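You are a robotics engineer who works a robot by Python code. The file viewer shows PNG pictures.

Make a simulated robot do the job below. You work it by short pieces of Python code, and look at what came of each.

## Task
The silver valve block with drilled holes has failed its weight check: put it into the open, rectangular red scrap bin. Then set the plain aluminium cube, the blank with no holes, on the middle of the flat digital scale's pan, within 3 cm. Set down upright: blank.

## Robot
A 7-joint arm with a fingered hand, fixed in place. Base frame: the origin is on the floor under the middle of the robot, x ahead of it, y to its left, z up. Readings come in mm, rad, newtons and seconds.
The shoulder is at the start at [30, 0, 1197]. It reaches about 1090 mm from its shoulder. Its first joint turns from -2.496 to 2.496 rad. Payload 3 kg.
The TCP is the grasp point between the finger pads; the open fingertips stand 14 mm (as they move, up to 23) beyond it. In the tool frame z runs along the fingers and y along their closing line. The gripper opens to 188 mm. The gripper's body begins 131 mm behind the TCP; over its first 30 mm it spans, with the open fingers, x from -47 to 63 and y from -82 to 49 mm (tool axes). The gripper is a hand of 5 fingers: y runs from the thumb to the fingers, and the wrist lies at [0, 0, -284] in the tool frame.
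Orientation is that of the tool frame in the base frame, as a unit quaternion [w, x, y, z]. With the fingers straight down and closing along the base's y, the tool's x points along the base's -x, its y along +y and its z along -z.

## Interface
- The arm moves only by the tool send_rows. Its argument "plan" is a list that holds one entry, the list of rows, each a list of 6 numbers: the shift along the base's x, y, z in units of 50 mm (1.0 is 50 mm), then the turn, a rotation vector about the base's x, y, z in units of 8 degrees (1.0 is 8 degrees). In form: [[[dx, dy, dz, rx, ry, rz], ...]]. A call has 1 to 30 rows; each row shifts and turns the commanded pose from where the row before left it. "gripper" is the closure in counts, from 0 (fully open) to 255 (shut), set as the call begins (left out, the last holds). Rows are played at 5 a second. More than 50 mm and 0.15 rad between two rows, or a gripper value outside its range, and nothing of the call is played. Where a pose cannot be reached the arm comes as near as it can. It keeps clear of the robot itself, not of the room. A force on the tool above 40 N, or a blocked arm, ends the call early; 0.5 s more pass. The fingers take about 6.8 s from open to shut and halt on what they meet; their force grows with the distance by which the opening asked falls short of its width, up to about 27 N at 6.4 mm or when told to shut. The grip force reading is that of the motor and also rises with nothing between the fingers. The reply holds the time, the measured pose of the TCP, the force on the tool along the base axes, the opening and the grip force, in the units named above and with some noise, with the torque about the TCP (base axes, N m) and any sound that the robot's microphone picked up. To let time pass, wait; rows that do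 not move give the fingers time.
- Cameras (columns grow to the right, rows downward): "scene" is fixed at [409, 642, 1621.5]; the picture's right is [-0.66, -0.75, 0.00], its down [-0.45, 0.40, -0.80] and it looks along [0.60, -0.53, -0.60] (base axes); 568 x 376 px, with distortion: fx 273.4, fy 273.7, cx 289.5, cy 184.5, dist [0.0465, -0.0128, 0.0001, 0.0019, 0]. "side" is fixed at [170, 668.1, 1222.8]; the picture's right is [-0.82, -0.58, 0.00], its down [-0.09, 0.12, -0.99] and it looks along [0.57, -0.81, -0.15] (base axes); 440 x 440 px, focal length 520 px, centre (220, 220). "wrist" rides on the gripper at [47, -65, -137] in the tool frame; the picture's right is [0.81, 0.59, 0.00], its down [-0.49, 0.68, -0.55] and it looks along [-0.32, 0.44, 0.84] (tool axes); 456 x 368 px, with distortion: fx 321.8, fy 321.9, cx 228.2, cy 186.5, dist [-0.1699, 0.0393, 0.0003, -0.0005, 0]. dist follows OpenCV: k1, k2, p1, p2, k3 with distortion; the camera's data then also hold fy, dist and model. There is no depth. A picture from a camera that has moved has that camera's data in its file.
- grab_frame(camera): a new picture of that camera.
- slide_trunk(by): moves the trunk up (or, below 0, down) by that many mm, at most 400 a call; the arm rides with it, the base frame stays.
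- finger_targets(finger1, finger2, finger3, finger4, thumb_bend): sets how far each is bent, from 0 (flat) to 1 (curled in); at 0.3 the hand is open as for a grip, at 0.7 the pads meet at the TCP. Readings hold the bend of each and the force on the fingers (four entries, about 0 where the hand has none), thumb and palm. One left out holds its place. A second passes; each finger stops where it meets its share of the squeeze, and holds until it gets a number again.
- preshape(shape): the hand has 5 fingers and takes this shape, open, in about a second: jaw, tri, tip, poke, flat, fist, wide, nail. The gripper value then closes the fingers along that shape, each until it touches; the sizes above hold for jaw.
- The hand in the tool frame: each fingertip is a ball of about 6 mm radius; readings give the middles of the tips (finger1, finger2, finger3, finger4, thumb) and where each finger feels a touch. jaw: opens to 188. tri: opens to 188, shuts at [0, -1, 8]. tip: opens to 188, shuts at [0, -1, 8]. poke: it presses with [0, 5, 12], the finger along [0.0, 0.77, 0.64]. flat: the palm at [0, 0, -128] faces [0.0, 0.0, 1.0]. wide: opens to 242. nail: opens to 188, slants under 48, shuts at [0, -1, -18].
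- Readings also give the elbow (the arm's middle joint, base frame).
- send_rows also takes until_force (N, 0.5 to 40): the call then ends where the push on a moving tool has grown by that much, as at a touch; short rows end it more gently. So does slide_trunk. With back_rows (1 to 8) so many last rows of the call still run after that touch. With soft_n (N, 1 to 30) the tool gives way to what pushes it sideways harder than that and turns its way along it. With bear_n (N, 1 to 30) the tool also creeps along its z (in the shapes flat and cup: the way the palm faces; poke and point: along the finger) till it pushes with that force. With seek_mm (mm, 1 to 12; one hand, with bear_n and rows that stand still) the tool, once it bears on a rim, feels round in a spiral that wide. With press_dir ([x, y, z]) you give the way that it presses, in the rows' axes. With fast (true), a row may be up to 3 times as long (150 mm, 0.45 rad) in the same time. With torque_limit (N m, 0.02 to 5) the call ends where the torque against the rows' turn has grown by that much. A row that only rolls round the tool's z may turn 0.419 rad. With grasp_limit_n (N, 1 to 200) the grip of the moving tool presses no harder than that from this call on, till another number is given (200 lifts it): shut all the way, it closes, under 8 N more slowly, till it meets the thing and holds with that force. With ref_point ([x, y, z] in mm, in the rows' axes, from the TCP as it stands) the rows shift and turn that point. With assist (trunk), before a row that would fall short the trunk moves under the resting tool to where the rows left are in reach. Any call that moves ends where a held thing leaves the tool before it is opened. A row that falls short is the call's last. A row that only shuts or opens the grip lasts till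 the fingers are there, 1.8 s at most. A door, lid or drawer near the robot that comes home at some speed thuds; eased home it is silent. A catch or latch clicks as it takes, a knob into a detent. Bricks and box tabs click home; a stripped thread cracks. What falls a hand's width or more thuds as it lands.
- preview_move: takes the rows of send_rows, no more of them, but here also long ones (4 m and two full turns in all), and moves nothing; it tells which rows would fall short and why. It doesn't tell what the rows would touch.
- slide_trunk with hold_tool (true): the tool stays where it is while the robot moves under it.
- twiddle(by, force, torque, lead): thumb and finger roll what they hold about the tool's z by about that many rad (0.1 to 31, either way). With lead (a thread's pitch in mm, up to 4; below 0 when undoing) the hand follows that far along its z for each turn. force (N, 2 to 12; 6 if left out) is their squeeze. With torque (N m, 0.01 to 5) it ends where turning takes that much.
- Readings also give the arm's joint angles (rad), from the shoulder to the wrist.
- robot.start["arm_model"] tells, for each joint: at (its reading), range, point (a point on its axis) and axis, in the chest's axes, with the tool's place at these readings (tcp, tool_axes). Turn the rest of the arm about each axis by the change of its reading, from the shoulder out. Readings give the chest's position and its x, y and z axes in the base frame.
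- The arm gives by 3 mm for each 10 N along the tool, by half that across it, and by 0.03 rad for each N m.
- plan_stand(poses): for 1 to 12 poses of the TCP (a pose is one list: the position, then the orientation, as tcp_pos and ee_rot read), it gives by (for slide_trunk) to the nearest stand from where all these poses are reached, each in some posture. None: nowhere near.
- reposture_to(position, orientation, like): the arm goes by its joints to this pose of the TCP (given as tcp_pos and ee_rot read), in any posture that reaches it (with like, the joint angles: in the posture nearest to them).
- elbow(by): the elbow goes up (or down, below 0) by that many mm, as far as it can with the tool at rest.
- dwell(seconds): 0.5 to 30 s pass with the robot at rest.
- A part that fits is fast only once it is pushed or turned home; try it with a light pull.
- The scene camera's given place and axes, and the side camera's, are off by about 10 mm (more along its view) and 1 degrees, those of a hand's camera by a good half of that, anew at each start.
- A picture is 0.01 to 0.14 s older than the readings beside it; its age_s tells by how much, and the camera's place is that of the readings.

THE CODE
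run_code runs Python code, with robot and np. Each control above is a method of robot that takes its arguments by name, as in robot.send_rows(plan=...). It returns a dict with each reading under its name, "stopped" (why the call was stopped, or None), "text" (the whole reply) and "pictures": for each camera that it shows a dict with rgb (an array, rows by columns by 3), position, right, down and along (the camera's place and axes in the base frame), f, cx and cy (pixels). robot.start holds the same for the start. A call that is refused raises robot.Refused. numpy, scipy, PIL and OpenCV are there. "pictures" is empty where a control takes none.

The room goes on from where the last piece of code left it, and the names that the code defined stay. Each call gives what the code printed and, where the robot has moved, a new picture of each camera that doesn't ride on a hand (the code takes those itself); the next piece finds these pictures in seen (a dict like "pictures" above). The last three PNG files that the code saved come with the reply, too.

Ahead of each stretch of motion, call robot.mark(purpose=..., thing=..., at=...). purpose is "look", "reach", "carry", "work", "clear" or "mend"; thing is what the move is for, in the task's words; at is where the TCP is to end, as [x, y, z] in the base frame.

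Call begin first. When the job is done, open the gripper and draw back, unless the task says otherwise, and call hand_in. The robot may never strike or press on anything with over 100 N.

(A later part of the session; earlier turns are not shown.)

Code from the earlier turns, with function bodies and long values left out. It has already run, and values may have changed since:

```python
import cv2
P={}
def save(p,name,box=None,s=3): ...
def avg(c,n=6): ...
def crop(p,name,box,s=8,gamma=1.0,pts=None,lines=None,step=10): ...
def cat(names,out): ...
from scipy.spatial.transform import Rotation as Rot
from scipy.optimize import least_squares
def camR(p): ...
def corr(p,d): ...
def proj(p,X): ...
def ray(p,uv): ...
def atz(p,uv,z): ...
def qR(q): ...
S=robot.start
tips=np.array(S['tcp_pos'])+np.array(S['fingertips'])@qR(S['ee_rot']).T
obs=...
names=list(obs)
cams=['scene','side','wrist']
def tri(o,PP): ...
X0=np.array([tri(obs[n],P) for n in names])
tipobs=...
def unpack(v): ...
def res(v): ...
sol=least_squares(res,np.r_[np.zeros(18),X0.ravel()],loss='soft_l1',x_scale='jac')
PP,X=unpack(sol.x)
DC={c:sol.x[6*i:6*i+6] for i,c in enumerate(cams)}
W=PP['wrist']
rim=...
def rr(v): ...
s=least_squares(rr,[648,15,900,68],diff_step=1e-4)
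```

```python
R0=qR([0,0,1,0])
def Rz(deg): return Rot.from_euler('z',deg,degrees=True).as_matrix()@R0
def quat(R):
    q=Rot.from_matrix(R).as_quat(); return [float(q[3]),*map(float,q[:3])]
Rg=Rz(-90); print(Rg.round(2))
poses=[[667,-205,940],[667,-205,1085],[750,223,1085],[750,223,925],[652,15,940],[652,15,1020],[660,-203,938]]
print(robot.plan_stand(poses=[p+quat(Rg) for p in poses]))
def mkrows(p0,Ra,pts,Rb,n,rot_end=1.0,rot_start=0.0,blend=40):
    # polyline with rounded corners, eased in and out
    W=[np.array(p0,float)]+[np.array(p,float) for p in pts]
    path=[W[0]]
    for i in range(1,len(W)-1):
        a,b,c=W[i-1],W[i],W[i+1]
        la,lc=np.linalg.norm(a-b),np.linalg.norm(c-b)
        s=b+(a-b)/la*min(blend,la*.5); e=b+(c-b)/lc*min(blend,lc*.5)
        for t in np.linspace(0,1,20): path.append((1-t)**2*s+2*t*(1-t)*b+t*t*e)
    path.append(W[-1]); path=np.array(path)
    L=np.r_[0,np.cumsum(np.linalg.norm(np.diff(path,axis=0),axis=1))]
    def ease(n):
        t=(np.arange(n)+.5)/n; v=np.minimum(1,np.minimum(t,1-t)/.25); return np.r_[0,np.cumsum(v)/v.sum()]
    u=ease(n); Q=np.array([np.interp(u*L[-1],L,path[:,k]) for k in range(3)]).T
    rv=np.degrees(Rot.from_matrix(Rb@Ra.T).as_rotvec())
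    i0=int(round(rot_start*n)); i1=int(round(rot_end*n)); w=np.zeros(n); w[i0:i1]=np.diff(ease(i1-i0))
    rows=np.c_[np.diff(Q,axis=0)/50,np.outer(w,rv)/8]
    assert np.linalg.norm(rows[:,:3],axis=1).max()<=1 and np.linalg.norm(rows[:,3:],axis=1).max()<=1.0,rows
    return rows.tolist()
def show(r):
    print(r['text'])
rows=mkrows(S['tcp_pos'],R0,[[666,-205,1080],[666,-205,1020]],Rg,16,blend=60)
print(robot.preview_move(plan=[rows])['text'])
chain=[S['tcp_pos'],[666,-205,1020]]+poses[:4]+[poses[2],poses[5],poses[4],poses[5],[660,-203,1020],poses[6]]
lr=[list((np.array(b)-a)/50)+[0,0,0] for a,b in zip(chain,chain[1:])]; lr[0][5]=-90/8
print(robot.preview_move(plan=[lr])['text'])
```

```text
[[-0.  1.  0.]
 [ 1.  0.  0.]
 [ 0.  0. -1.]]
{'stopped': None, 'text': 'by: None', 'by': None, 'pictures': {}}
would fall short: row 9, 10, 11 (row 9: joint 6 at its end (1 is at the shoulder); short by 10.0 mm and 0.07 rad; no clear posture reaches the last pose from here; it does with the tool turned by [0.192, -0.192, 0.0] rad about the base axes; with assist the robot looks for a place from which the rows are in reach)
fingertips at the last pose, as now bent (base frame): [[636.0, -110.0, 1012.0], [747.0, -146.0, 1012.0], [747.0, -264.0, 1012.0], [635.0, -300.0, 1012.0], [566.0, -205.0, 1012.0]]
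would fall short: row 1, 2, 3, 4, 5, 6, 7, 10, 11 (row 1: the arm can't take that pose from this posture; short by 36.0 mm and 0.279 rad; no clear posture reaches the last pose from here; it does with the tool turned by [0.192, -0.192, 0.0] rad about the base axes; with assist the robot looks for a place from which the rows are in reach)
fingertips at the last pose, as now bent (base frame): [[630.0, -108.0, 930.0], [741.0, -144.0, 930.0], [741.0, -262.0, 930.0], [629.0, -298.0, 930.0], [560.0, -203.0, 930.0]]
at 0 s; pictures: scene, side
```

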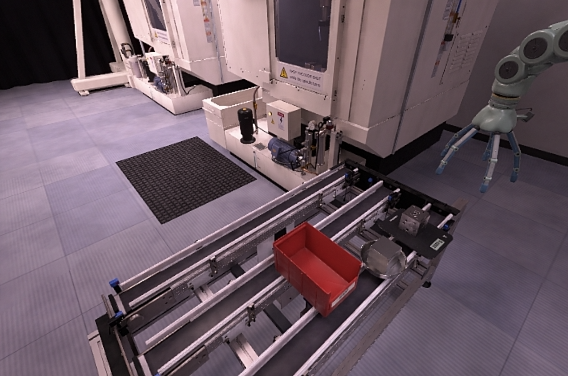

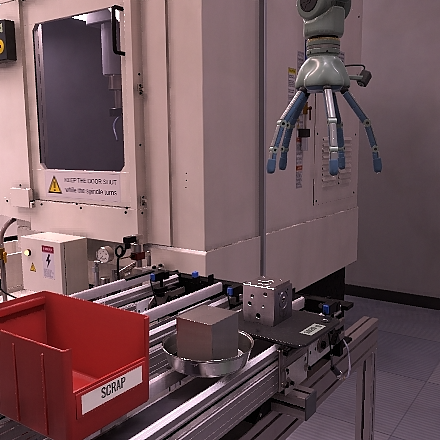

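```python
for p in poses+[[700,223,925],[700,223,1085],[720,223,925],[720,223,1085]]:
    print(p,robot.plan_stand(poses=[p+quat(Rg)])['by'])
AM=S['arm_model']; q0=np.array(AM['at']); rng=np.array(AM['range']); ax=np.array(AM['axis']); pt=np.array(AM['point'])
chest0=np.array(S['chest position'])
def fk(q,h=0):
    R=np.eye(3);t=np.zeros(3)
    for i in range(7):
        Ri=Rot.from_rotvec(ax[i]*(q[i]-q0[i])).as_matrix()
        t=t+R@(pt[i]-Ri@pt[i]); R=R@Ri
    return R@np.array(AM['tcp'])+t+chest0+[0,0,h], R@np.array(AM['tool_axes']).T
def ik(p,R,h=0,qi=None,tries=6):
    best=None; rs=np.random.RandomState(0)
    for k in range(tries):
        qs=(q0 if qi is None else qi) if k==0 else rs.uniform(rng[:,0],rng[:,1])
        def f(q):
            a,b=fk(q,h); return np.r_[a-p,300*Rot.from_matrix(b@R.T).as_rotvec()]
        s=least_squares(f,np.clip(qs,rng[:,0]+.021,rng[:,1]-.021),bounds=(rng[:,0]+.02,rng[:,1]-.02),max_nfev=60)
        if best is None or s.cost<best.cost: best=s
        if s.cost<.01: break
    return best.x,np.sqrt(2*best.cost)
for p in [[667,-205,940],[667,-205,1085],[720,223,1085],[720,223,925],[652,15,940]]:
    for h in [-300,-200,-100,0,100,185]:
        q,e=ik(np.array(p),Rg,h,tries=2); print(p,h,q.round(2),round(e,1))
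```

```text
[667, -205, 940] None
[667, -205, 1085] None
[750, 223, 1085] None
[750, 223, 925] None
[652, 15, 940] 0.0
[652, 15, 1020] 0.0
[660, -203, 938] None
[700, 223, 925] None
[700, 223, 1085] None
[720, 223, 925] None
[720, 223, 1085] None
[667, -205, 940] -300 [ 0.41  0.4  -0.04 -0.03  0.04  0.66 -0.31] 40.8
[667, -205, 940] -200 [ 0.4   0.48 -0.05 -0.08  0.01  0.66 -0.31] 27.0
[667, -205, 940] -100 [ 0.4   0.54 -0.05 -0.09 -0.    0.61 -0.31] 28.4
[667, -205, 940] 0 [ 0.41  0.59 -0.05 -0.09 -0.02  0.55 -0.32] 42.3
[667, -205, 940] 100 [ 0.4   0.63 -0.04 -0.05 -0.02  0.45 -0.32] 70.4
[667, -205, 940] 185 [ 0.39  0.63 -0.03  0.01 -0.02  0.35 -0.32] 114.7
[667, -205, 1085] -300 [ 0.42  0.3  -0.04  0.01  0.07  0.66 -0.31] 84.0
[667, -205, 1085] -200 [ 0.41  0.36 -0.04 -0.02  0.05  0.66 -0.31] 51.6
[667, -205, 1085] -100 [ 0.4   0.44 -0.04 -0.06  0.02  0.66 -0.31] 31.3
[667, -205, 1085] 0 [ 0.4   0.51 -0.05 -0.09  0.    0.64 -0.31] 26.2
[667, -205, 1085] 100 [ 0.41  0.57 -0.05 -0.09 -0.01  0.58 -0.31] 34.5
[667, -205, 1085] 185 [ 0.41  0.62 -0.05 -0.09 -0.03  0.52 -0.32] 51.3
[720, 223, 1085] -300 [-0.21  0.33 -0.04 -0.03  0.06  0.66  0.32] 115.4
[720, 223, 1085] -200 [-0.22  0.39 -0.04 -0.06  0.04  0.66  0.32] 87.1
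[720, 223, 1085] -100 [-0.22  0.46 -0.04 -0.09  0.02  0.66  0.32] 70.8
[720, 223, 1085] 0 [-0.22  0.51 -0.05 -0.09  0.    0.61  0.31] 67.2
[720, 223, 1085] 100 [-0.22  0.57 -0.05 -0.09 -0.01  0.55  0.31] 75.5
[720, 223, 1085] 185 [-0.22  0.61 -0.05 -0.09 -0.02  0.5   0.31] 92.1
[720, 223, 925] -300 [-0.22  0.43 -0.04 -0.08  0.03  0.66  0.32] 75.6
[720, 223, 925] -200 [-0.22  0.49 -0.05 -0.09  0.01  0.63  0.32] 67.3
[720, 223, 925] -100 [-0.22  0.55 -0.05 -0.09 -0.01  0.57  0.31] 70.8
[720, 223, 925] 0 [-0.22  0.6  -0.05 -0.09 -0.02  0.51  0.31] 86.3
[720, 223, 925] 100 [-0.22  0.63 -0.04 -0.05 -0.02  0.42  0.31] 116.1
[720, 223, 925] 185 [-0.23  0.63 -0.04  0.   -0.02  0.34  0.3 ] 159.7
[652, 15, 940] -300 [ 0.07  0.37 -0.04  0.    0.04  0.66  0.03] 11.5
[652, 15, 940] -200 [ 0.26  0.44 -0.18 -0.03  0.09  0.63  0.11] 0.0
[652, 15, 940] -100 [ 0.05  0.5  -0.04 -0.01  0.01  0.56  0.02] 0.0
[652, 15, 940] 0 [ 0.07  0.6  -0.05 -0.09 -0.02  0.57  0.02] 8.7
[652, 15, 940] 100 [ 0.06  0.63 -0.04 -0.04 -0.02  0.45  0.02] 38.5
[652, 15, 940] 185 [ 0.05  0.63 -0.03  0.03 -0.02  0.34  0.02] 86.6
at 0 s; pictures: scene, side
```

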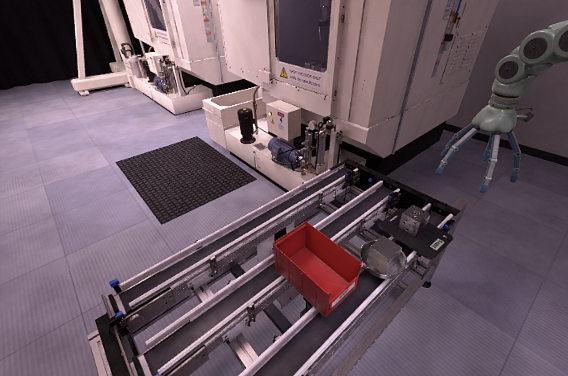

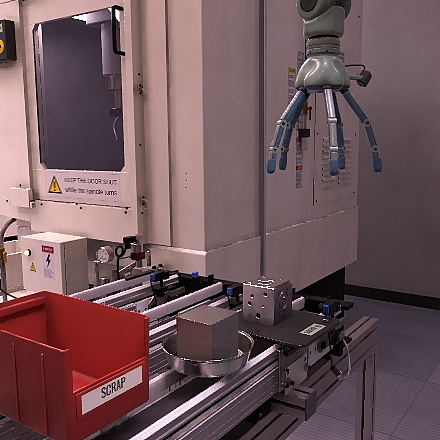

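```python
def Rt(th): return Rot.from_euler('y',-th,degrees=True).as_matrix()@R0
print(Rt(20).round(2))
qi=np.array([0.2,.45,-.15,0,0.1,.5,-1.5])
for p,ths in [([727,232,924],[18,20,22,24]),([722,232,1070],[18,20,22,24]),([658,-200,937],[6,8,10,20]),([658,-200,1000],[8,10]),([647,20,937],[8,10]),([647,20,1050],[8,10])]:
    for th in ths:
        out=[]
        for h in [-60,-100,-130,-160]:
            q,e=ik(np.array(p),Rt(th),h,qi=qi,tries=1); out.append((h,round(e,1),round(q[5],2)))
        print(p,th,[(a,float(b),float(c)) for a,b,c in out],robot.plan_stand(poses=[p+quat(Rt(th))])['by'])
# bin front wall top, floor
print(tri(dict(side=(73,391.5),scene=(329,302)),PP),tri(dict(side=(144.5,356.5),scene=(356,275.5)),PP))
for z in (866,869,872): print(atz(PP['scene'],(304,246.5),z),atz(PP['scene'],(325,316.5),z))
```

```text
[[-0.94  0.    0.34]
 [ 0.    1.    0.  ]
 [-0.34  0.   -0.94]]
[727, 232, 924] 18 [(-60, 26.1, 0.48), (-100, 20.0, 0.5), (-130, 16.9, 0.52), (-160, 15.0, 0.54)] 0.0
[727, 232, 924] 20 [(-60, 20.3, 0.47), (-100, 14.0, 0.49), (-130, 10.7, 0.51), (-160, 8.7, 0.53)] 0.0
[727, 232, 924] 22 [(-60, 14.5, 0.46), (-100, 8.0, 0.49), (-130, 4.6, 0.51), (-160, 2.4, 0.52)] 0.0
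[727, 232, 924] 24 [(-60, 8.8, 0.45), (-100, 2.1, 0.48), (-130, 0.0, 0.46), (-160, 0.0, 0.48)] 0.0
[722, 232, 1070] 18 [(-60, 10.9, 0.57), (-100, 12.6, 0.59), (-130, 15.1, 0.61), (-160, 18.7, 0.62)] 100.0
[722, 232, 1070] 20 [(-60, 4.4, 0.56), (-100, 6.0, 0.58), (-130, 8.5, 0.6), (-160, 12.1, 0.61)] 100.0
[722, 232, 1070] 22 [(-60, 0.0, 0.51), (-100, 0.0, 0.56), (-130, 1.9, 0.59), (-160, 5.4, 0.61)] 0.0
[722, 232, 1070] 24 [(-60, 0.0, 0.5), (-100, 0.0, 0.55), (-130, 0.0, 0.52), (-160, 0.0, 0.59)] 0.0
[658, -200, 937] 6 [(-60, 5.5, 0.57), (-100, 1.1, 0.6), (-130, 0.0, 0.62), (-160, 0.0, 0.59)] 0.0
[658, -200, 937] 8 [(-60, 0.0, 0.53), (-100, 0.0, 0.57), (-130, 0.0, 0.52), (-160, 0.0, 0.53)] 0.0
[658, -200, 937] 10 [(-60, 0.0, 0.47), (-100, 0.0, 0.58), (-130, 5.3, 0.45), (-160, 0.0, 0.49)] 0.0
[658, -200, 937] 20 [(-60, 0.0, 0.3), (-100, 0.0, 0.35), (-130, 0.0, 0.33), (-160, 10.7, 0.35)] 0.0
[658, -200, 1000] 8 [(-60, 9.0, 0.47), (-100, 0.0, 0.53), (-130, 0.0, 0.57), (-160, 0.0, 0.58)] 0.0
[658, -200, 1000] 10 [(-60, 5.6, 0.45), (-100, 0.0, 0.49), (-130, 0.0, 0.53), (-160, 0.0, 0.54)] 0.0
[647, 20, 937] 8 [(-60, 0.0, 0.39), (-100, 0.0, 0.39), (-130, 0.0, 0.45), (-160, 0.0, 0.43)] 0.0
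[647, 20, 937] 10 [(-60, 0.0, 0.36), (-100, 13.0, 0.41), (-130, 0.0, 0.4), (-160, 0.0, 0.4)] 0.0
[647, 20, 1050] 8 [(-60, 0.0, 0.44), (-100, 0.0, 0.47), (-130, 0.0, 0.5), (-160, 0.0, 0.53)] 0.0
[647, 20, 1050] 10 [(-60, 0.0, 0.41), (-100, 0.0, 0.44), (-130, 0.0, 0.46), (-160, 0.0, 0.49)] 0.0
[648.86787183 283.35379832 931.57851036] [651.45057772 158.67856958 930.10230016]
[872.07032542 156.22462925 866.        ] [649.65005565 290.2791024  866.        ]
[870.25066891 158.11640982 869.        ] [648.70181756 291.64567214 869.        ]
[868.43101239 160.0081904  872.        ] [647.75357948 293.01224187 872.        ]
at 0 s; pictures: scene, side
```

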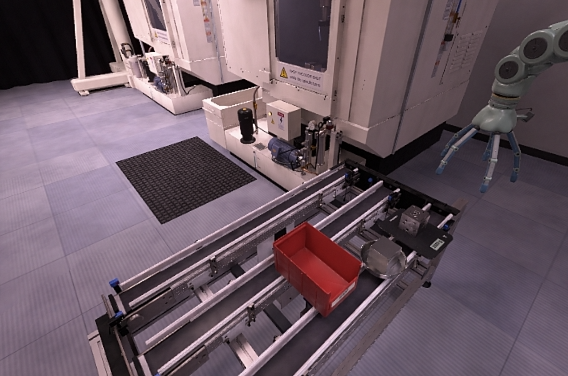

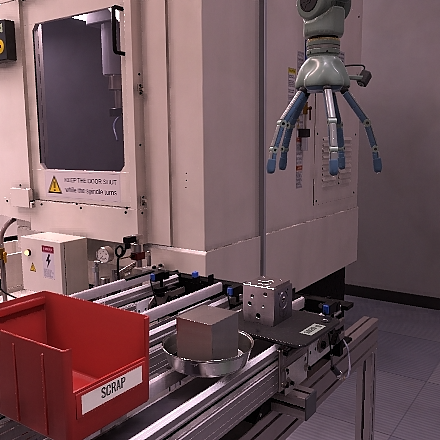

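```python
def prev(chain,h=0,p0=None,th0=0):
    p=np.array(S['tcp_pos'] if p0 is None else p0,float); t=th0; lr=[]
    for q,th in chain:
        q=np.array(q,float)+[0,0,-h]; lr.append(list((q-p)/50)+[0,-(th-t)/8,0]); p=q;t=th
    return robot.preview_move(plan=[lr])['text'].split('\n')[0]
for h in [0,-60,-100,-140]:
  for th in [16,18,20,22,24]:
    ch=[([640,-200,1020],th),([658,-200,937],th),([650,-200,1020],th),([690,60,1070],th),([722,232,1070],th),([727,232,922],th),([715,232,1040],th),([647,20,1030],10),([647,20,937],10),([647,20,1000],10),([655,-200,1000],10),([655,-200,934],10),([640,-200,1080],10)]
    print(h,th,prev(ch,h)[:220])
```

```text
0 16 would fall short: row 6 (row 6: joint 2 at its end (1 is at the shoulder); short by 12.0 mm and 0.0 rad; another posture of the arm reaches the last pose; with assist the robot looks for a place from which the rows are i
0 18 every row is in reach
0 20 every row is in reach
0 22 every row is in reach
0 24 every row is in reach
-60 16 would fall short: row 5 (row 5: the arm can't take that pose from this posture; short by 7.0 mm and 0.0 rad; another posture of the arm reaches the last pose; with assist the robot looks for a place from which the rows a
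-60 18 every row is in reach
-60 20 every row is in reach
-60 22 every row is in reach
-60 24 every row is in reach
-100 16 would fall short: row 5, 6 (row 5: the arm can't take that pose from this posture; short by 26.0 mm and 0.0 rad; another posture of the arm reaches the last pose; with assist the robot looks for a place from which the ro
-100 18 would fall short: row 5 (row 5: the arm can't take that pose from this posture; short by 4.0 mm and 0.0 rad; another posture of the arm reaches the last pose; with assist the robot looks for a place from which the rows a
-100 20 every row is in reach
-100 22 every row is in reach
-100 24 every row is in reach
-140 16 would fall short: row 5, 6, 7 (row 5: the arm can't take that pose from this posture; short by 47.0 mm and 0.0 rad; another posture of the arm reaches the last pose; with assist the robot looks for a place from which the
-140 18 would fall short: row 5 (row 5: the arm can't take that pose from this posture; short by 27.0 mm and 0.0 rad; another posture of the arm reaches the last pose; with assist the robot looks for a place from which the rows 
-140 20 would fall short: row 5 (row 5: the arm can't take that pose from this posture; short by 5.0 mm and 0.0 rad; another posture of the arm reaches the last pose; with assist the robot looks for a place from which the rows a
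-140 22 every row is in reach
-140 24 every row is in reach
at 0 s; pictures: scene, side
```

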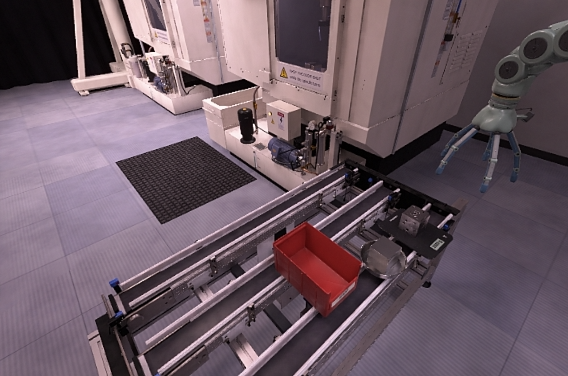

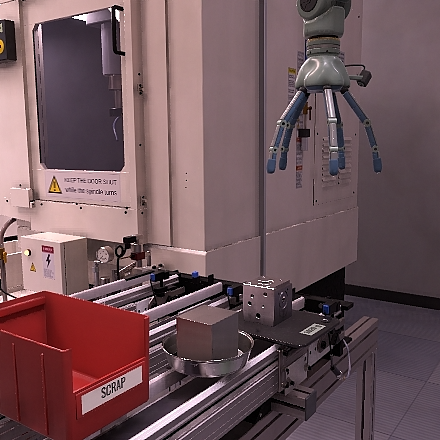

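```python
TH=19
G1=np.array([658.5,-201,937.])
cmd=np.array(S['tcp_pos'],float); cmdR=R0
def go(pts,Rb=None,n=12,blend=40,rot_start=0.0,rot_end=1.0,**kw):
    global cmd,cmdR,last
    Rb=cmdR if Rb is None else Rb
    rows=mkrows(cmd,cmdR,pts,Rb,n,blend=blend,rot_start=rot_start,rot_end=rot_end)
    t=robot.preview_move(plan=[rows])['text']
    if not t.startswith('every row'): print('NOT MOVED',t); return None
    r=robot.send_rows(plan=[rows],**kw); last=r; print(r['text'])
    if r['stopped']: cmd=np.array(r['tcp_pos'],float); cmdR=qR(r['ee_rot'])
    else: cmd=np.array(pts[-1],float); cmdR=Rb
    return r
def boxlines(p,lo,hi):
    import itertools
    V=list(itertools.product(*zip(lo,hi))); U=proj(p,V)
    return [(U[i],U[j]) for i in range(8) for j in range(i) if bin(i^j).count('1')==1]
def pic(c,n=3): return corr(avg(c,n),DC[c])
robot.mark(purpose='reach',thing='silver valve block',at=G1.tolist())
r=go([[632,-203,1080],[645,-201,1015]],Rt(TH),n=12,gripper=85,rot_end=0.85)
w=pic('wrist'); W1=w
VB=([629.7,-241.7,880],[697.7,-168.3,953]); BB=([615,-21,880],[683,52,952])
crop(w,'o1.png',(0,0,456,368),3,0.7,lines=boxlines(w,*VB)+boxlines(w,*BB),step=20)
```

```text
clock: 2.8
tcp_pos: [643.9, -201.4, 1015.7]
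ee_rot: [0.165, 0.002, 0.986, 0.0]
wrist_force: [0.2, -0.5, -0.7]
wrist_torque: [0.0, -0.02, 0.0]
gripper_width: 122.8
grip_force: 0.1
shape: jaw
bend: [0.43, 0.43, 0.43, 0.43, 0.44]
finger forces: [0.1, 0.0, 0.0, 0.1, 0.1, 0.0]
fingertips: [[64.5, -21.3, 6.8], [40.6, 56.7, 6.9], [-39.7, 56.5, 7.6], [-65.3, -20.4, 6.9], [0.3, -68.8, 7.3]]
joint angles: [0.798, 0.363, -0.339, 0.248, 0.541, 0.232, -2.068]
elbow: [389.7, -142.8, 1440.8]
joints allow a turn about the tool's z of: [5.061, -1.222]
trunk travel left (down, up): [-305.0, 185.0]
chest position: [0.4, -0.6, 1282.3]
chest axes: [[1.0, 0.0, -0.0001], [0.0, 1.0, 0.0], [0.0001, 0.0, 1.0]]
at 3 s; pictures: scene, side, o1.png
```

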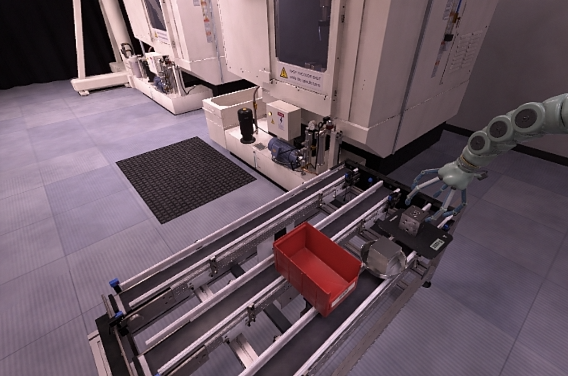

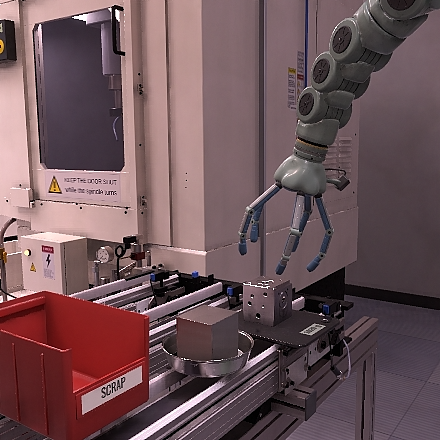

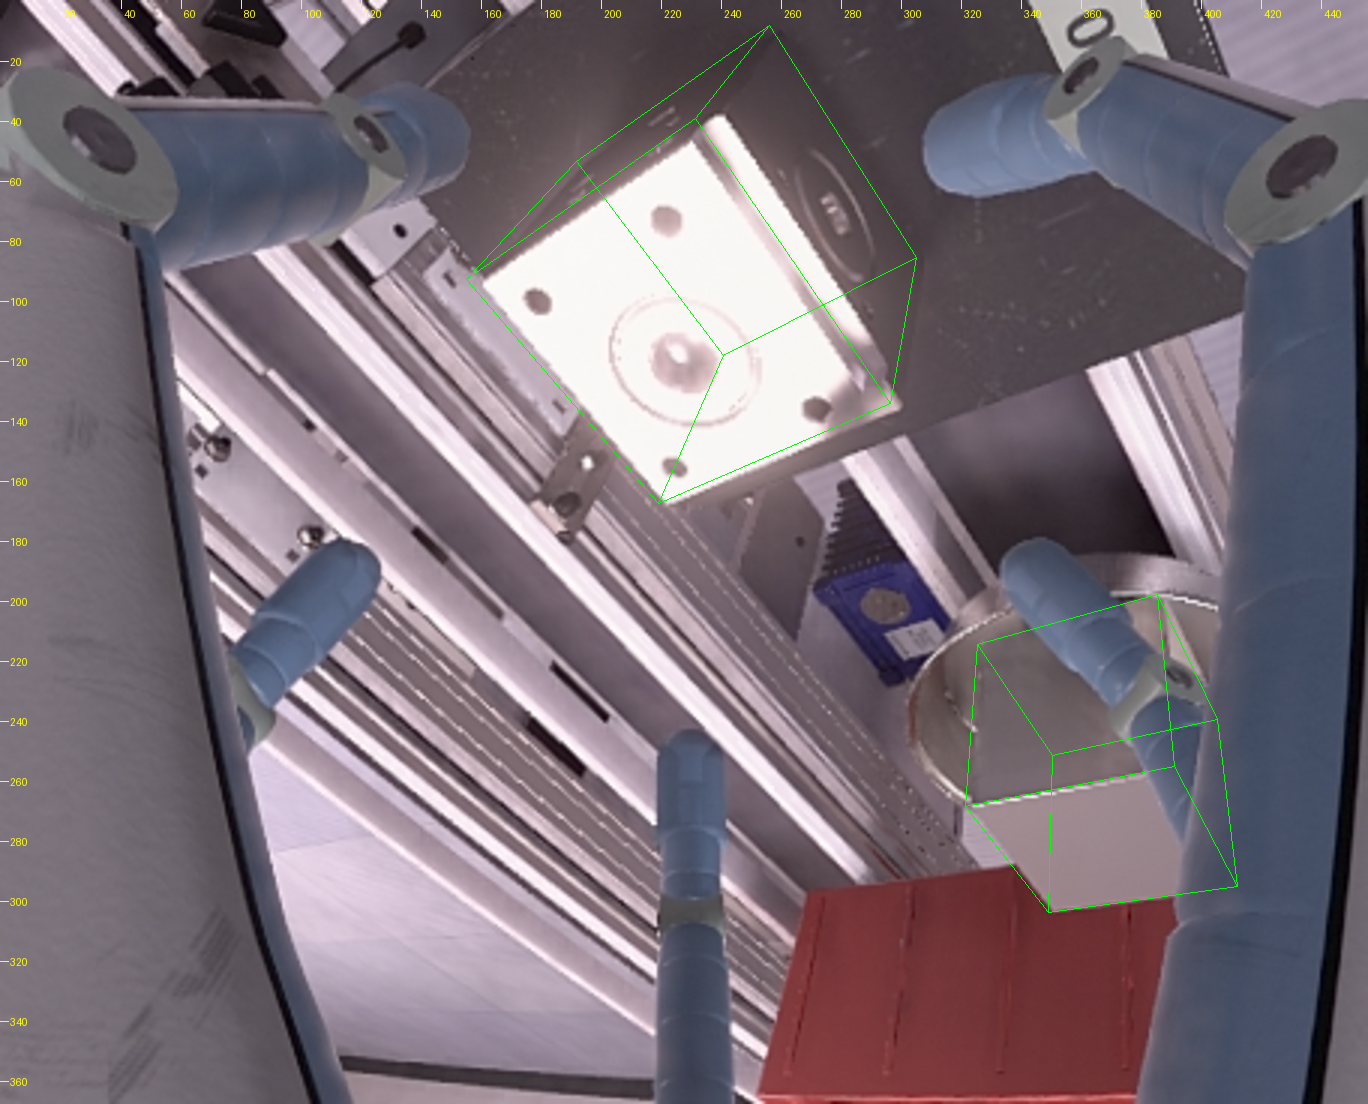

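```python
sd=pic('side',5); sc=pic('scene',5)
Rn=qR(last['ee_rot']); pn=np.array(last['tcp_pos']); tp=pn+np.array(last['fingertips'])@Rn.T
crop(sd,'o1.png',(230,150,355,290),8,0.8,pts=proj(sd,tp))
crop(sc,'o2.png',(395,150,495,240),10,0.7,pts=proj(sc,tp))
for uv in [(299.5,135),(160,94.5),(220,167.5)]: print(atz(W1,uv,953).round(1))
print(tri({'a':(216.5,134),'b':(299.5,135)},{'a':PP['wrist'],'b':W1}),tri({'a':(176,131),'b':(227.5,120.5)},{'a':PP['wrist'],'b':W1}))
```

```text
[ 628.1 -166.7  953. ]
[ 695.5 -238.7  953. ]
[ 697.1 -167.7  953. ]
[ 628.11249437 -168.12948967  954.88956884] [ 668.32630501 -198.9043952   949.68530852]
at 3 s; pictures: o1.png, o2.png
```

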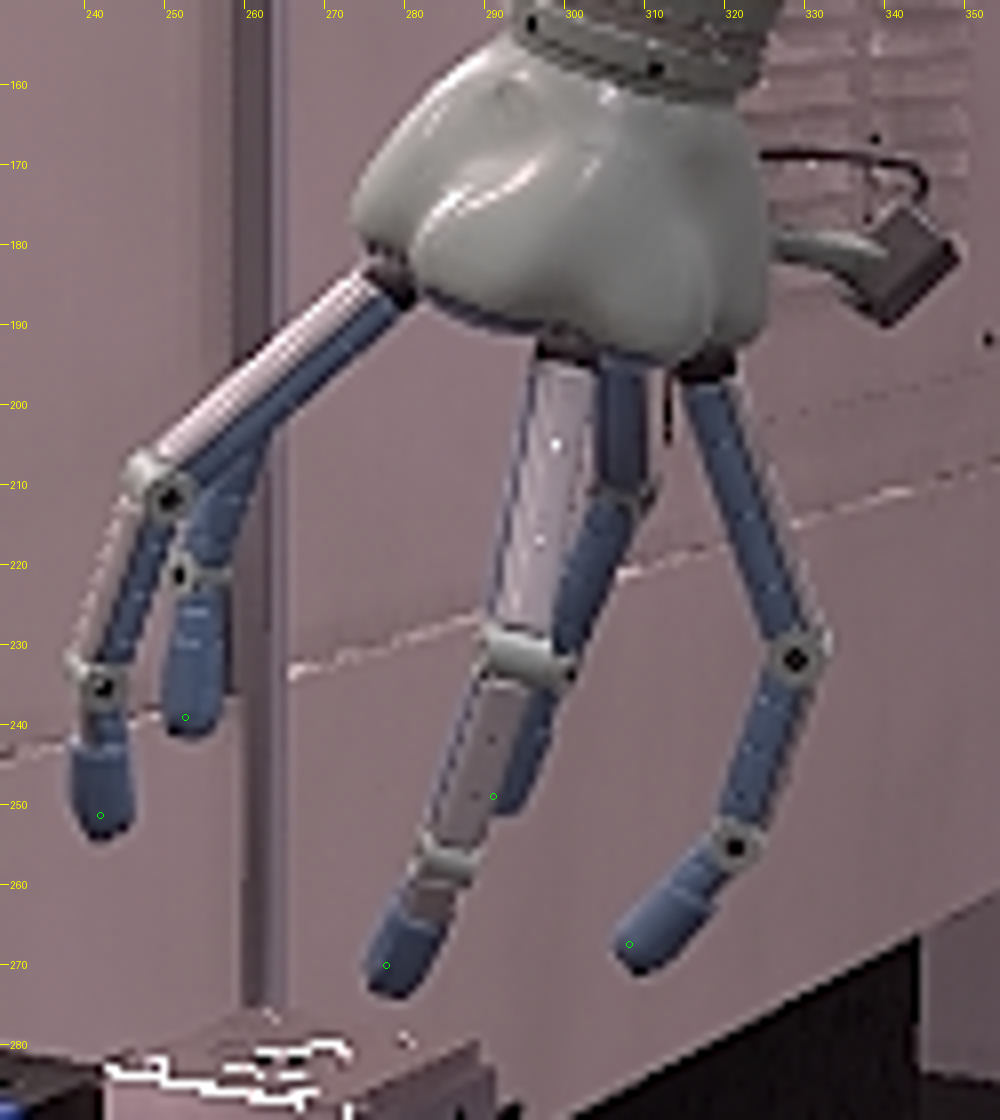

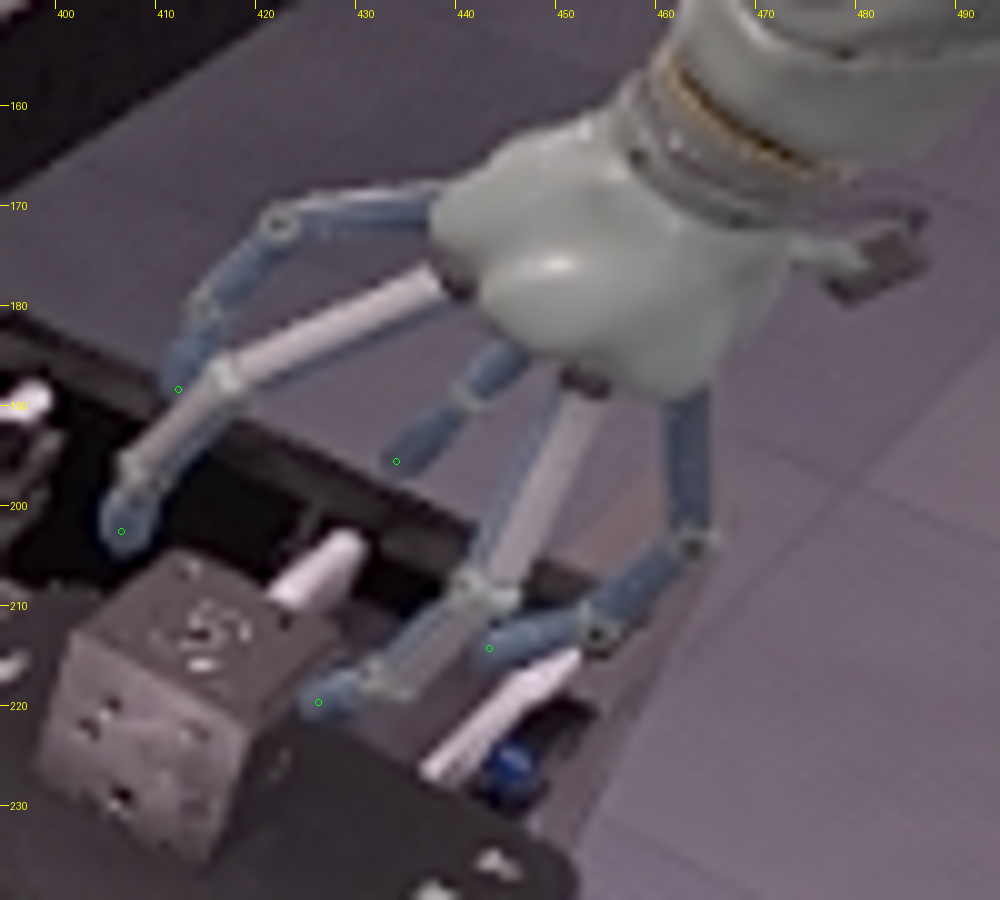

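```python
def fingerpt(cam,uv,p,R,ang,off=0):
    e=R@np.array([np.cos(np.radians(ang)),np.sin(np.radians(ang)),0]); z=R[:,2]; n=np.cross(z,e)
    if n@(cam['position']-p)<0:n=-n
    d=ray(cam,uv); t=((p+n*off-cam['position'])@n)/(d@n); Xp=cam['position']+t*d-p
    return np.array([Xp@e,Xp@z])
for nm,cam,p,R,L in [('open',PP['side'],np.array(S['tcp_pos']),R0,[((342,88),0),((367,122.3),7),((375,148.5),7),((377.3,168.8),0)]),
   ('now',sd,pn,Rn,[((317,194),0),((328.8,231.8),7),((321.3,255.3),7),((309,267.5),0)]),
   ('now sc',sc,pn,Rn,[((463.7,204),7),((454,213),7),((443.5,214.4),0)])]:
    J=np.array([fingerpt(cam,uv,p,R,-18,o) for uv,o in L]); D=np.diff(J,axis=0)
    print(nm,J.round(1).tolist(),np.linalg.norm(D,axis=1).round(1),np.degrees(np.arctan2(D[:,0],D[:,1])).round(1))
```

```text
open [[35.3, -133.9], [80.2, -73.1], [95.3, -27.6], [100.5, 8.2]] [75.6 48.  36.2] [36.5 18.4  8.3]
now [[38.1, -133.1], [81.1, -75.4], [83.0, -27.8], [69.3, 6.1]] [72.  47.6 36.6] [ 36.7   2.2 -22.1]
now sc [[80.1, -75.7], [83.1, -26.2], [67.9, 6.5]] [49.6 36. ] [  3.5 -24.9]
at 3 s; pictures: none, as the robot has not moved
```

```python
def Rq(th,yaw=-90): return Rot.from_euler('y',-th,degrees=True).as_matrix()@Rz(yaw)
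def prev2(chain,h=0):
    p=cmd.copy(); R=cmdR; lr=[]
    for q,Rb in chain:
        q=np.array(q,float)+[0,0,-h]; lr.append(list((q-p)/50)+list(np.degrees(Rot.from_matrix(Rb@R.T).as_rotvec())/8)); p=q;R=Rb
    return robot.preview_move(plan=[lr])['text'].split('\n')[0]
for xb in [745,752,760]:
  for th in [20,22,23,24,26]:
    ch=[([660,-203,933],Rq(19)),([655,-203,1000],Rq(19)),([700,60,1070],Rq(th)),([xb,223,1070],Rq(th)),([xb,223,918],Rq(th)),([xb,223,1040],Rq(th)),([647,16,1030],Rq(10)),([647,16,933],Rq(10)),([655,-200,1000],Rq(10)),([655,-200,930],Rq(10))]
    print(xb,th,prev2(ch)[:170])
def fing(r,z):
    f=lambda a:np.array([37+73*np.sin(a[0])+48*np.sin(a[0]-a[1])+36*np.sin(a[0]-1.74*a[1])-r,-134+73*np.cos(a[0])+48*np.cos(a[0]-a[1])+36*np.cos(a[0]-1.74*a[1])-z])
    a=least_squares(f,[.6,.5],bounds=([-2,0],[2,2])).x
    an=[a[0],a[0]-a[1],a[0]-1.74*a[1]]
    return np.cumsum([[37,-134]]+[[l*np.sin(t),l*np.cos(t)] for l,t in zip([73,48,36],an)],0)
for r_ in [40,44,49,55,68]: print(r_,fing(r_,7).round(0).tolist())
```

```text
745 20 every row is in reach
745 22 every row is in reach
745 23 every row is in reach
745 24 every row is in reach
745 26 every row is in reach
752 20 would fall short: row 5 (row 5: joint 2 at its end (1 is at the shoulder); short by 38.0 mm and 0.0 rad; another posture of the arm reaches the last pose; with assist the
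752 22 every row is in reach
752 23 every row is in reach
752 24 every row is in reach
752 26 every row is in reach
760 20 would fall short: row 4, 5, 6 (row 4: the arm can't take that pose from this posture; short by 11.0 mm and 0.0 rad; another posture of the arm reaches the last pose; with
760 22 would fall short: row 5 (row 5: the arm can't take that pose from this posture; short by 27.0 mm and 0.0 rad; another posture of the arm reaches the last pose; with assis
760 23 every row is in reach
760 24 every row is in reach
760 26 every row is in reach
40 [[37.0, -134.0], [70.0, -69.0], [62.0, -22.0], [40.0, 7.0]]
44 [[37.0, -134.0], [72.0, -70.0], [65.0, -22.0], [44.0, 7.0]]
49 [[37.0, -134.0], [74.0, -71.0], [69.0, -23.0], [49.0, 7.0]]
55 [[37.0, -134.0], [76.0, -72.0], [73.0, -24.0], [55.0, 7.0]]
68 [[37.0, -134.0], [79.0, -74.0], [81.0, -26.0], [68.0, 7.0]]
at 3 s; pictures: scene, side
```

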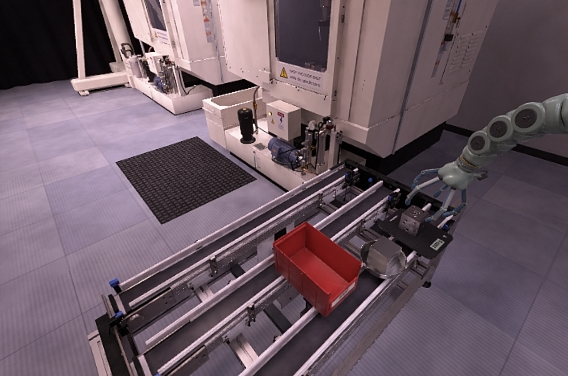

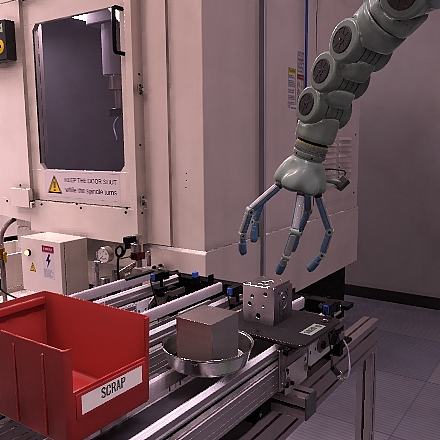

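```python
G1=np.array([662.,-203.3,935.])
robot.mark(purpose='reach',thing='silver valve block',at=G1.tolist())
last=robot.preshape(shape='tri'); print(last['text'])
sd=pic('side',5); sc=pic('scene',5)
Rn=qR(last['ee_rot']); pn=np.array(last['tcp_pos']); tp=pn+np.array(last['fingertips'])@Rn.T
crop(sd,'o1.png',(200,150,365,295),7,0.8,pts=proj(sd,tp))
crop(sc,'o2.png',(390,145,500,245),9,0.7,pts=proj(sc,tp))
```

```text
clock: 3.7
tcp_pos: [644.0, -201.4, 1016.0]
ee_rot: [0.166, 0.002, 0.986, 0.0]
wrist_force: [0.3, -0.4, 0.6]
wrist_torque: [0.0, 0.03, 0.01]
gripper_width: 183.9
grip_force: 0.1
shape: tri
bend: [0.0, 0.3, 0.3, 0.0, 0.31]
finger forces: [0.0, 0.1, 0.0, 0.0, 0.0, 0.0]
fingertips: [[138.3, -45.3, -18.0], [59.3, 80.9, 6.6], [-58.8, 81.5, 7.3], [-137.6, -45.3, -17.5], [-0.8, -100.7, 8.4]]
joint angles: [0.798, 0.361, -0.339, 0.248, 0.543, 0.23, -2.07]
elbow: [389.7, -142.8, 1440.8]
trunk travel left (down, up): [-305.0, 185.0]
chest position: [0.3, -0.6, 1282.4]
chest axes: [[1.0, 0.0, 0.0], [0.0, 1.0, 0.0], [0.0, 0.0, 1.0]]
at 4 s; pictures: scene, side, o1.png, o2.png
```

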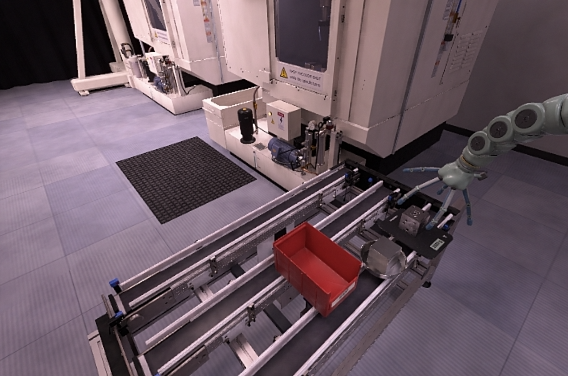

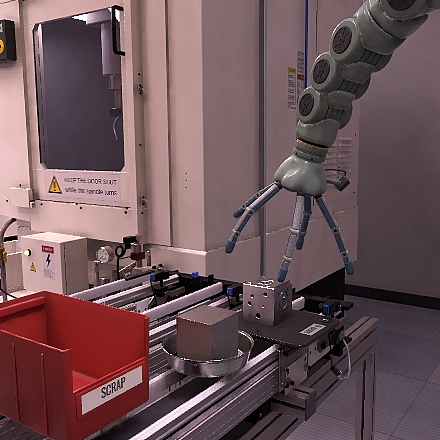

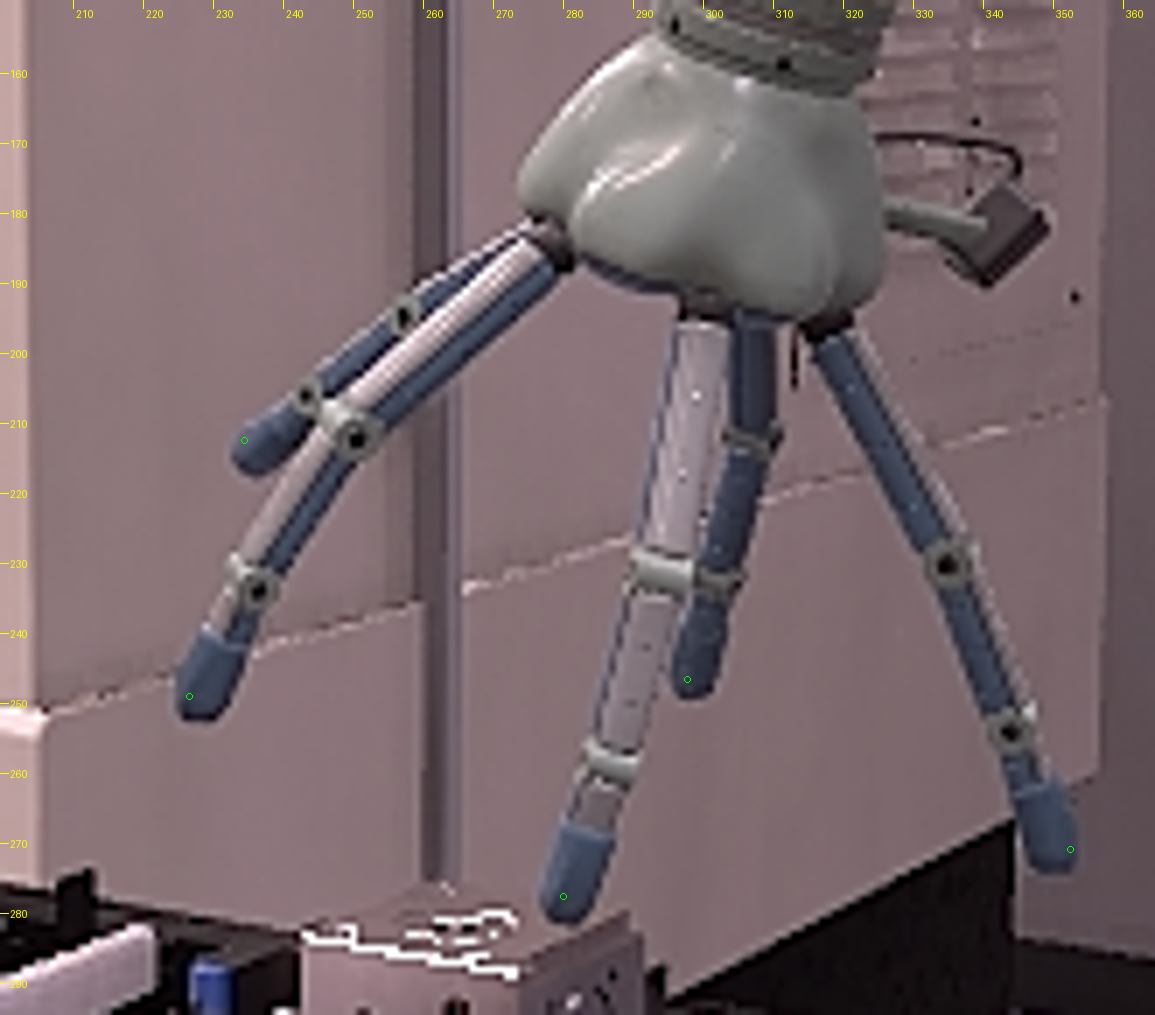

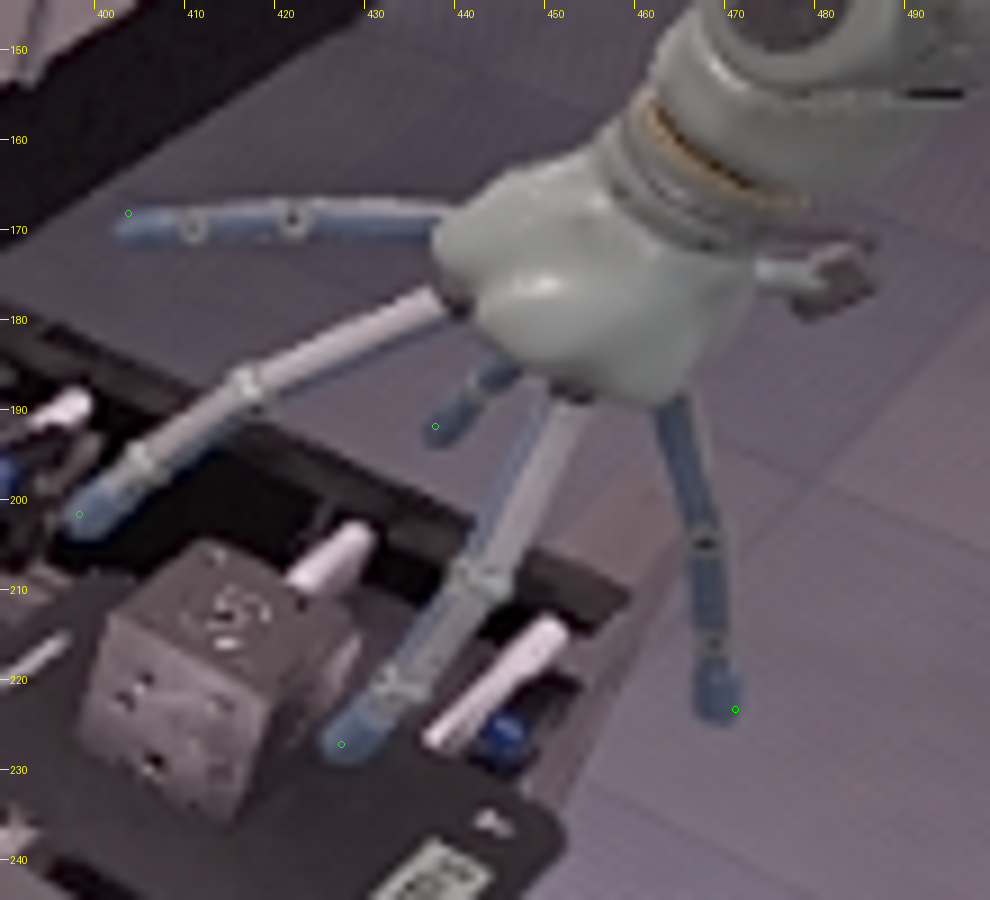

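```python
JS=np.array([fingerpt(sd,uv,pn,Rn,-18,o) for uv,o in [((317,194),0),((334.8,230.3),7),((343.8,254.2),7),((350,271),0)]]); print(JS.round(1))
JS[0]=[37,-134]; JS[3]=[144,-17]
ANG=[-18,54,126,198,-90]
def handpts(p,R,rs):
    out=[]
    for a,r_ in zip(ANG,rs):
        J=JS if r_ is None else fing(r_,7)
        Q=np.concatenate([np.linspace(J[i],J[i+1],25) for i in range(3)])
        out.append(p+np.c_[Q[:,0]*np.cos(np.radians(a)),Q[:,0]*np.sin(np.radians(a)),Q[:,1]]@R.T)
    return out
def dbox(Q,lo,hi): return np.linalg.norm(np.maximum(0,np.maximum(np.array(lo)-Q,Q-np.array(hi))),axis=1).min()
OB={'wallR':([648,151.5,866],[876,154.5,987]),'wallL':([648,292.5,866],[876,295.5,987]),'front':([648,151,866],[654,296,931]),'back':([866,151,866],[876,296,987]),'blank':BB,'dish':([590,-58,870],[710,87,904])}
def clear(p,R,rs,ob=OB):
    H=handpts(np.array(p,float),R,rs)
    return {k:round(float(min(dbox(Q,*b) for Q in H))-7,1) for k,b in ob.items()}
for x,th in [(745,21),(752,22.5),(755,23)]:
  for z in [930,925,920]:
    print(x,th,z,clear([x,223.5,z],Rq(th),[None,54,54,None,48]))
G1=np.array([663,-203.3,935.])
rows=np.array(mkrows(cmd,cmdR,[[658,-203,985],G1],Rq(19),18,rot_end=0.85))
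p=cmd.copy();R=cmdR
for i,rw in enumerate(rows):
    p=p+rw[:3]*50;R=Rot.from_rotvec(np.radians(rw[3:]*8)).as_matrix()@R
    r_=max(66,100-(i+1)*2.8)
    print(p.round(0),round(r_),clear(p,R,[None,r_,r_,None,r_],{'v':([628,-241,880],[697,-167,953]),'b':BB,'scale':([540,-286,860],[757,-120,884]),'dish':OB['dish']}))
print([Q[-1].round(1) for Q in handpts(G1,Rq(19),[None,49,49,None,45])])
```

```text
[[  38.1 -132.9]
 [  90.3  -81.8]
 [ 120.2  -44.9]
 [ 141.6  -16.1]]
745 21 930 {'wallR': 9.5, 'wallL': 9.5, 'front': 8.4, 'back': 68.1, 'blank': 30.4, 'dish': 18.9}
745 21 925 {'wallR': 6.1, 'wallL': 6.1, 'front': 6.1, 'back': 68.1, 'blank': 30.4, 'dish': 13.9}
745 21 920 {'wallR': 2.8, 'wallL': 2.8, 'front': 3.8, 'back': 68.1, 'blank': 30.4, 'dish': 8.9}
752 22.5 930 {'wallR': 8.5, 'wallL': 8.5, 'front': 13.4, 'back': 62.3, 'blank': 33.6, 'dish': 17.7}
752 22.5 925 {'wallR': 5.2, 'wallL': 5.2, 'front': 10.9, 'back': 62.3, 'blank': 33.6, 'dish': 12.7}
752 22.5 920 {'wallR': 1.8, 'wallL': 1.8, 'front': 8.5, 'back': 62.3, 'blank': 33.6, 'dish': 7.7}
755 23 930 {'wallR': 8.2, 'wallL': 8.2, 'front': 15.6, 'back': 59.6, 'blank': 35.3, 'dish': 17.3}
755 23 925 {'wallR': 4.9, 'wallL': 4.9, 'front': 13.1, 'back': 59.6, 'blank': 35.3, 'dish': 12.3}
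755 23 920 {'wallR': 1.4, 'wallL': 1.4, 'front': 10.6, 'back': 59.6, 'blank': 35.3, 'dish': 7.3}
[ 645. -201. 1014.] 97 {'v': 60.2, 'b': 102.0, 'scale': 98.6, 'dish': 99.5}
[ 646. -201. 1013.] 94 {'v': 57.7, 'b': 100.6, 'scale': 97.0, 'dish': 99.3}
[ 647. -201. 1009.] 92 {'v': 55.4, 'b': 98.3, 'scale': 93.6, 'dish': 98.2}
[ 649. -202. 1005.] 89 {'v': 51.7, 'b': 96.5, 'scale': 88.9, 'dish': 96.9}
[ 652. -202.  999.] 86 {'v': 41.7, 'b': 95.9, 'scale': 82.8, 'dish': 95.6}
[ 654. -202.  994.] 83 {'v': 32.5, 'b': 96.9, 'scale': 76.8, 'dish': 95.2}
[ 656. -203.  988.] 80 {'v': 24.9, 'b': 99.3, 'scale': 71.4, 'dish': 95.5}
[ 657. -203.  982.] 78 {'v': 20.4, 'b': 103.1, 'scale': 65.4, 'dish': 96.6}
[ 658. -203.  976.] 75 {'v': 19.9, 'b': 107.0, 'scale': 58.0, 'dish': 79.5}
[ 659. -203.  970.] 72 {'v': 21.1, 'b': 87.0, 'scale': 51.2, 'dish': 63.3}
[ 660. -203.  964.] 69 {'v': 19.7, 'b': 68.0, 'scale': 44.8, 'dish': 50.8}
[ 661. -203.  958.] 66 {'v': 13.1, 'b': 52.1, 'scale': 39.0, 'dish': 44.4}
[ 661. -203.  952.] 66 {'v': 10.8, 'b': 43.1, 'scale': 32.8, 'dish': 40.7}
[ 662. -203.  946.] 66 {'v': 10.7, 'b': 39.2, 'scale': 26.7, 'dish': 36.5}
[ 662. -203.  941.] 66 {'v': 11.2, 'b': 38.3, 'scale': 22.0, 'dish': 32.5}
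[ 663. -203.  938.] 66 {'v': 11.5, 'b': 38.3, 'scale': 18.6, 'dish': 29.3}
[ 663. -203.  936.] 66 {'v': 11.7, 'b': 38.3, 'scale': 16.6, 'dish': 27.3}
[ 663. -203.  935.] 66 {'v': 11.8, 'b': 38.3, 'scale': 15.9, 'dish': 26.6}
[array([615.4, -66.3, 936.6]), array([ 702.8, -174.5,  941.3]), array([ 702.8, -232.1,  941.3]), array([ 615.4, -340.3,  936.6]), array([ 622.7, -203.3,  913.7])]
at 4 s; pictures: none, as the robot has not moved
```

```python
G1=np.array([665.5,-203.2,934.])
robot.mark(purpose='reach',thing='silver valve block',at=G1.tolist())
r=go([[660,-203,985],G1],Rq(19),n=18,rot_end=0.85,gripper=95)
w=pic('wrist'); sd=pic('side')
crop(w,'o1.png',(0,0,456,368),2,0.7,lines=boxlines(w,*VB),step=20)
crop(sd,'o2.png',(180,200,365,360),6,0.8)
print(np.array(last['tcp_pos'])+np.array(last['fingertips'])@qR(last['ee_rot']).T)
```

```text
clock: 7.5
tcp_pos: [666.5, -203.0, 935.7]
ee_rot: [0.117, 0.696, 0.699, 0.116]
wrist_force: [-0.1, -0.5, 0.0]
wrist_torque: [0.01, -0.02, -0.02]
gripper_width: 115.2
grip_force: 0.1
shape: tri
bend: [0.0, 0.45, 0.45, 0.0, 0.46]
finger forces: [0.1, 0.0, 0.1, 0.1, 0.1, 0.0]
fingertips: [[139.0, -45.6, -18.8], [38.4, 52.2, 7.1], [-38.5, 52.4, 8.4], [-138.8, -45.4, -19.0], [-0.1, -64.5, 8.1]]
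joint angles: [0.51, 0.443, -0.11, 0.23, 0.26, 0.194, -0.487]
elbow: [421.4, -157.3, 1376.5]
joints allow a turn about the tool's z of: [3.665, -2.793]
trunk travel left (down, up): [-305.0, 185.0]
chest position: [0.4, -0.7, 1282.3]
chest axes: [[1.0, 0.0, -0.0001], [0.0, 1.0, 0.0001], [0.0001, -0.0001, 1.0]]
[[ 616.71662411  -64.18973526  938.36943595]
 [ 718.02176727 -164.37474249  945.86892223]
 [ 718.93724997 -241.27399481  944.86548619]
 [ 617.93845697 -341.98593508  939.20519456]
 [ 608.13443022 -203.39055053  907.07871885]]
at 7 s; pictures: scene, side, o1.png, o2.png
```

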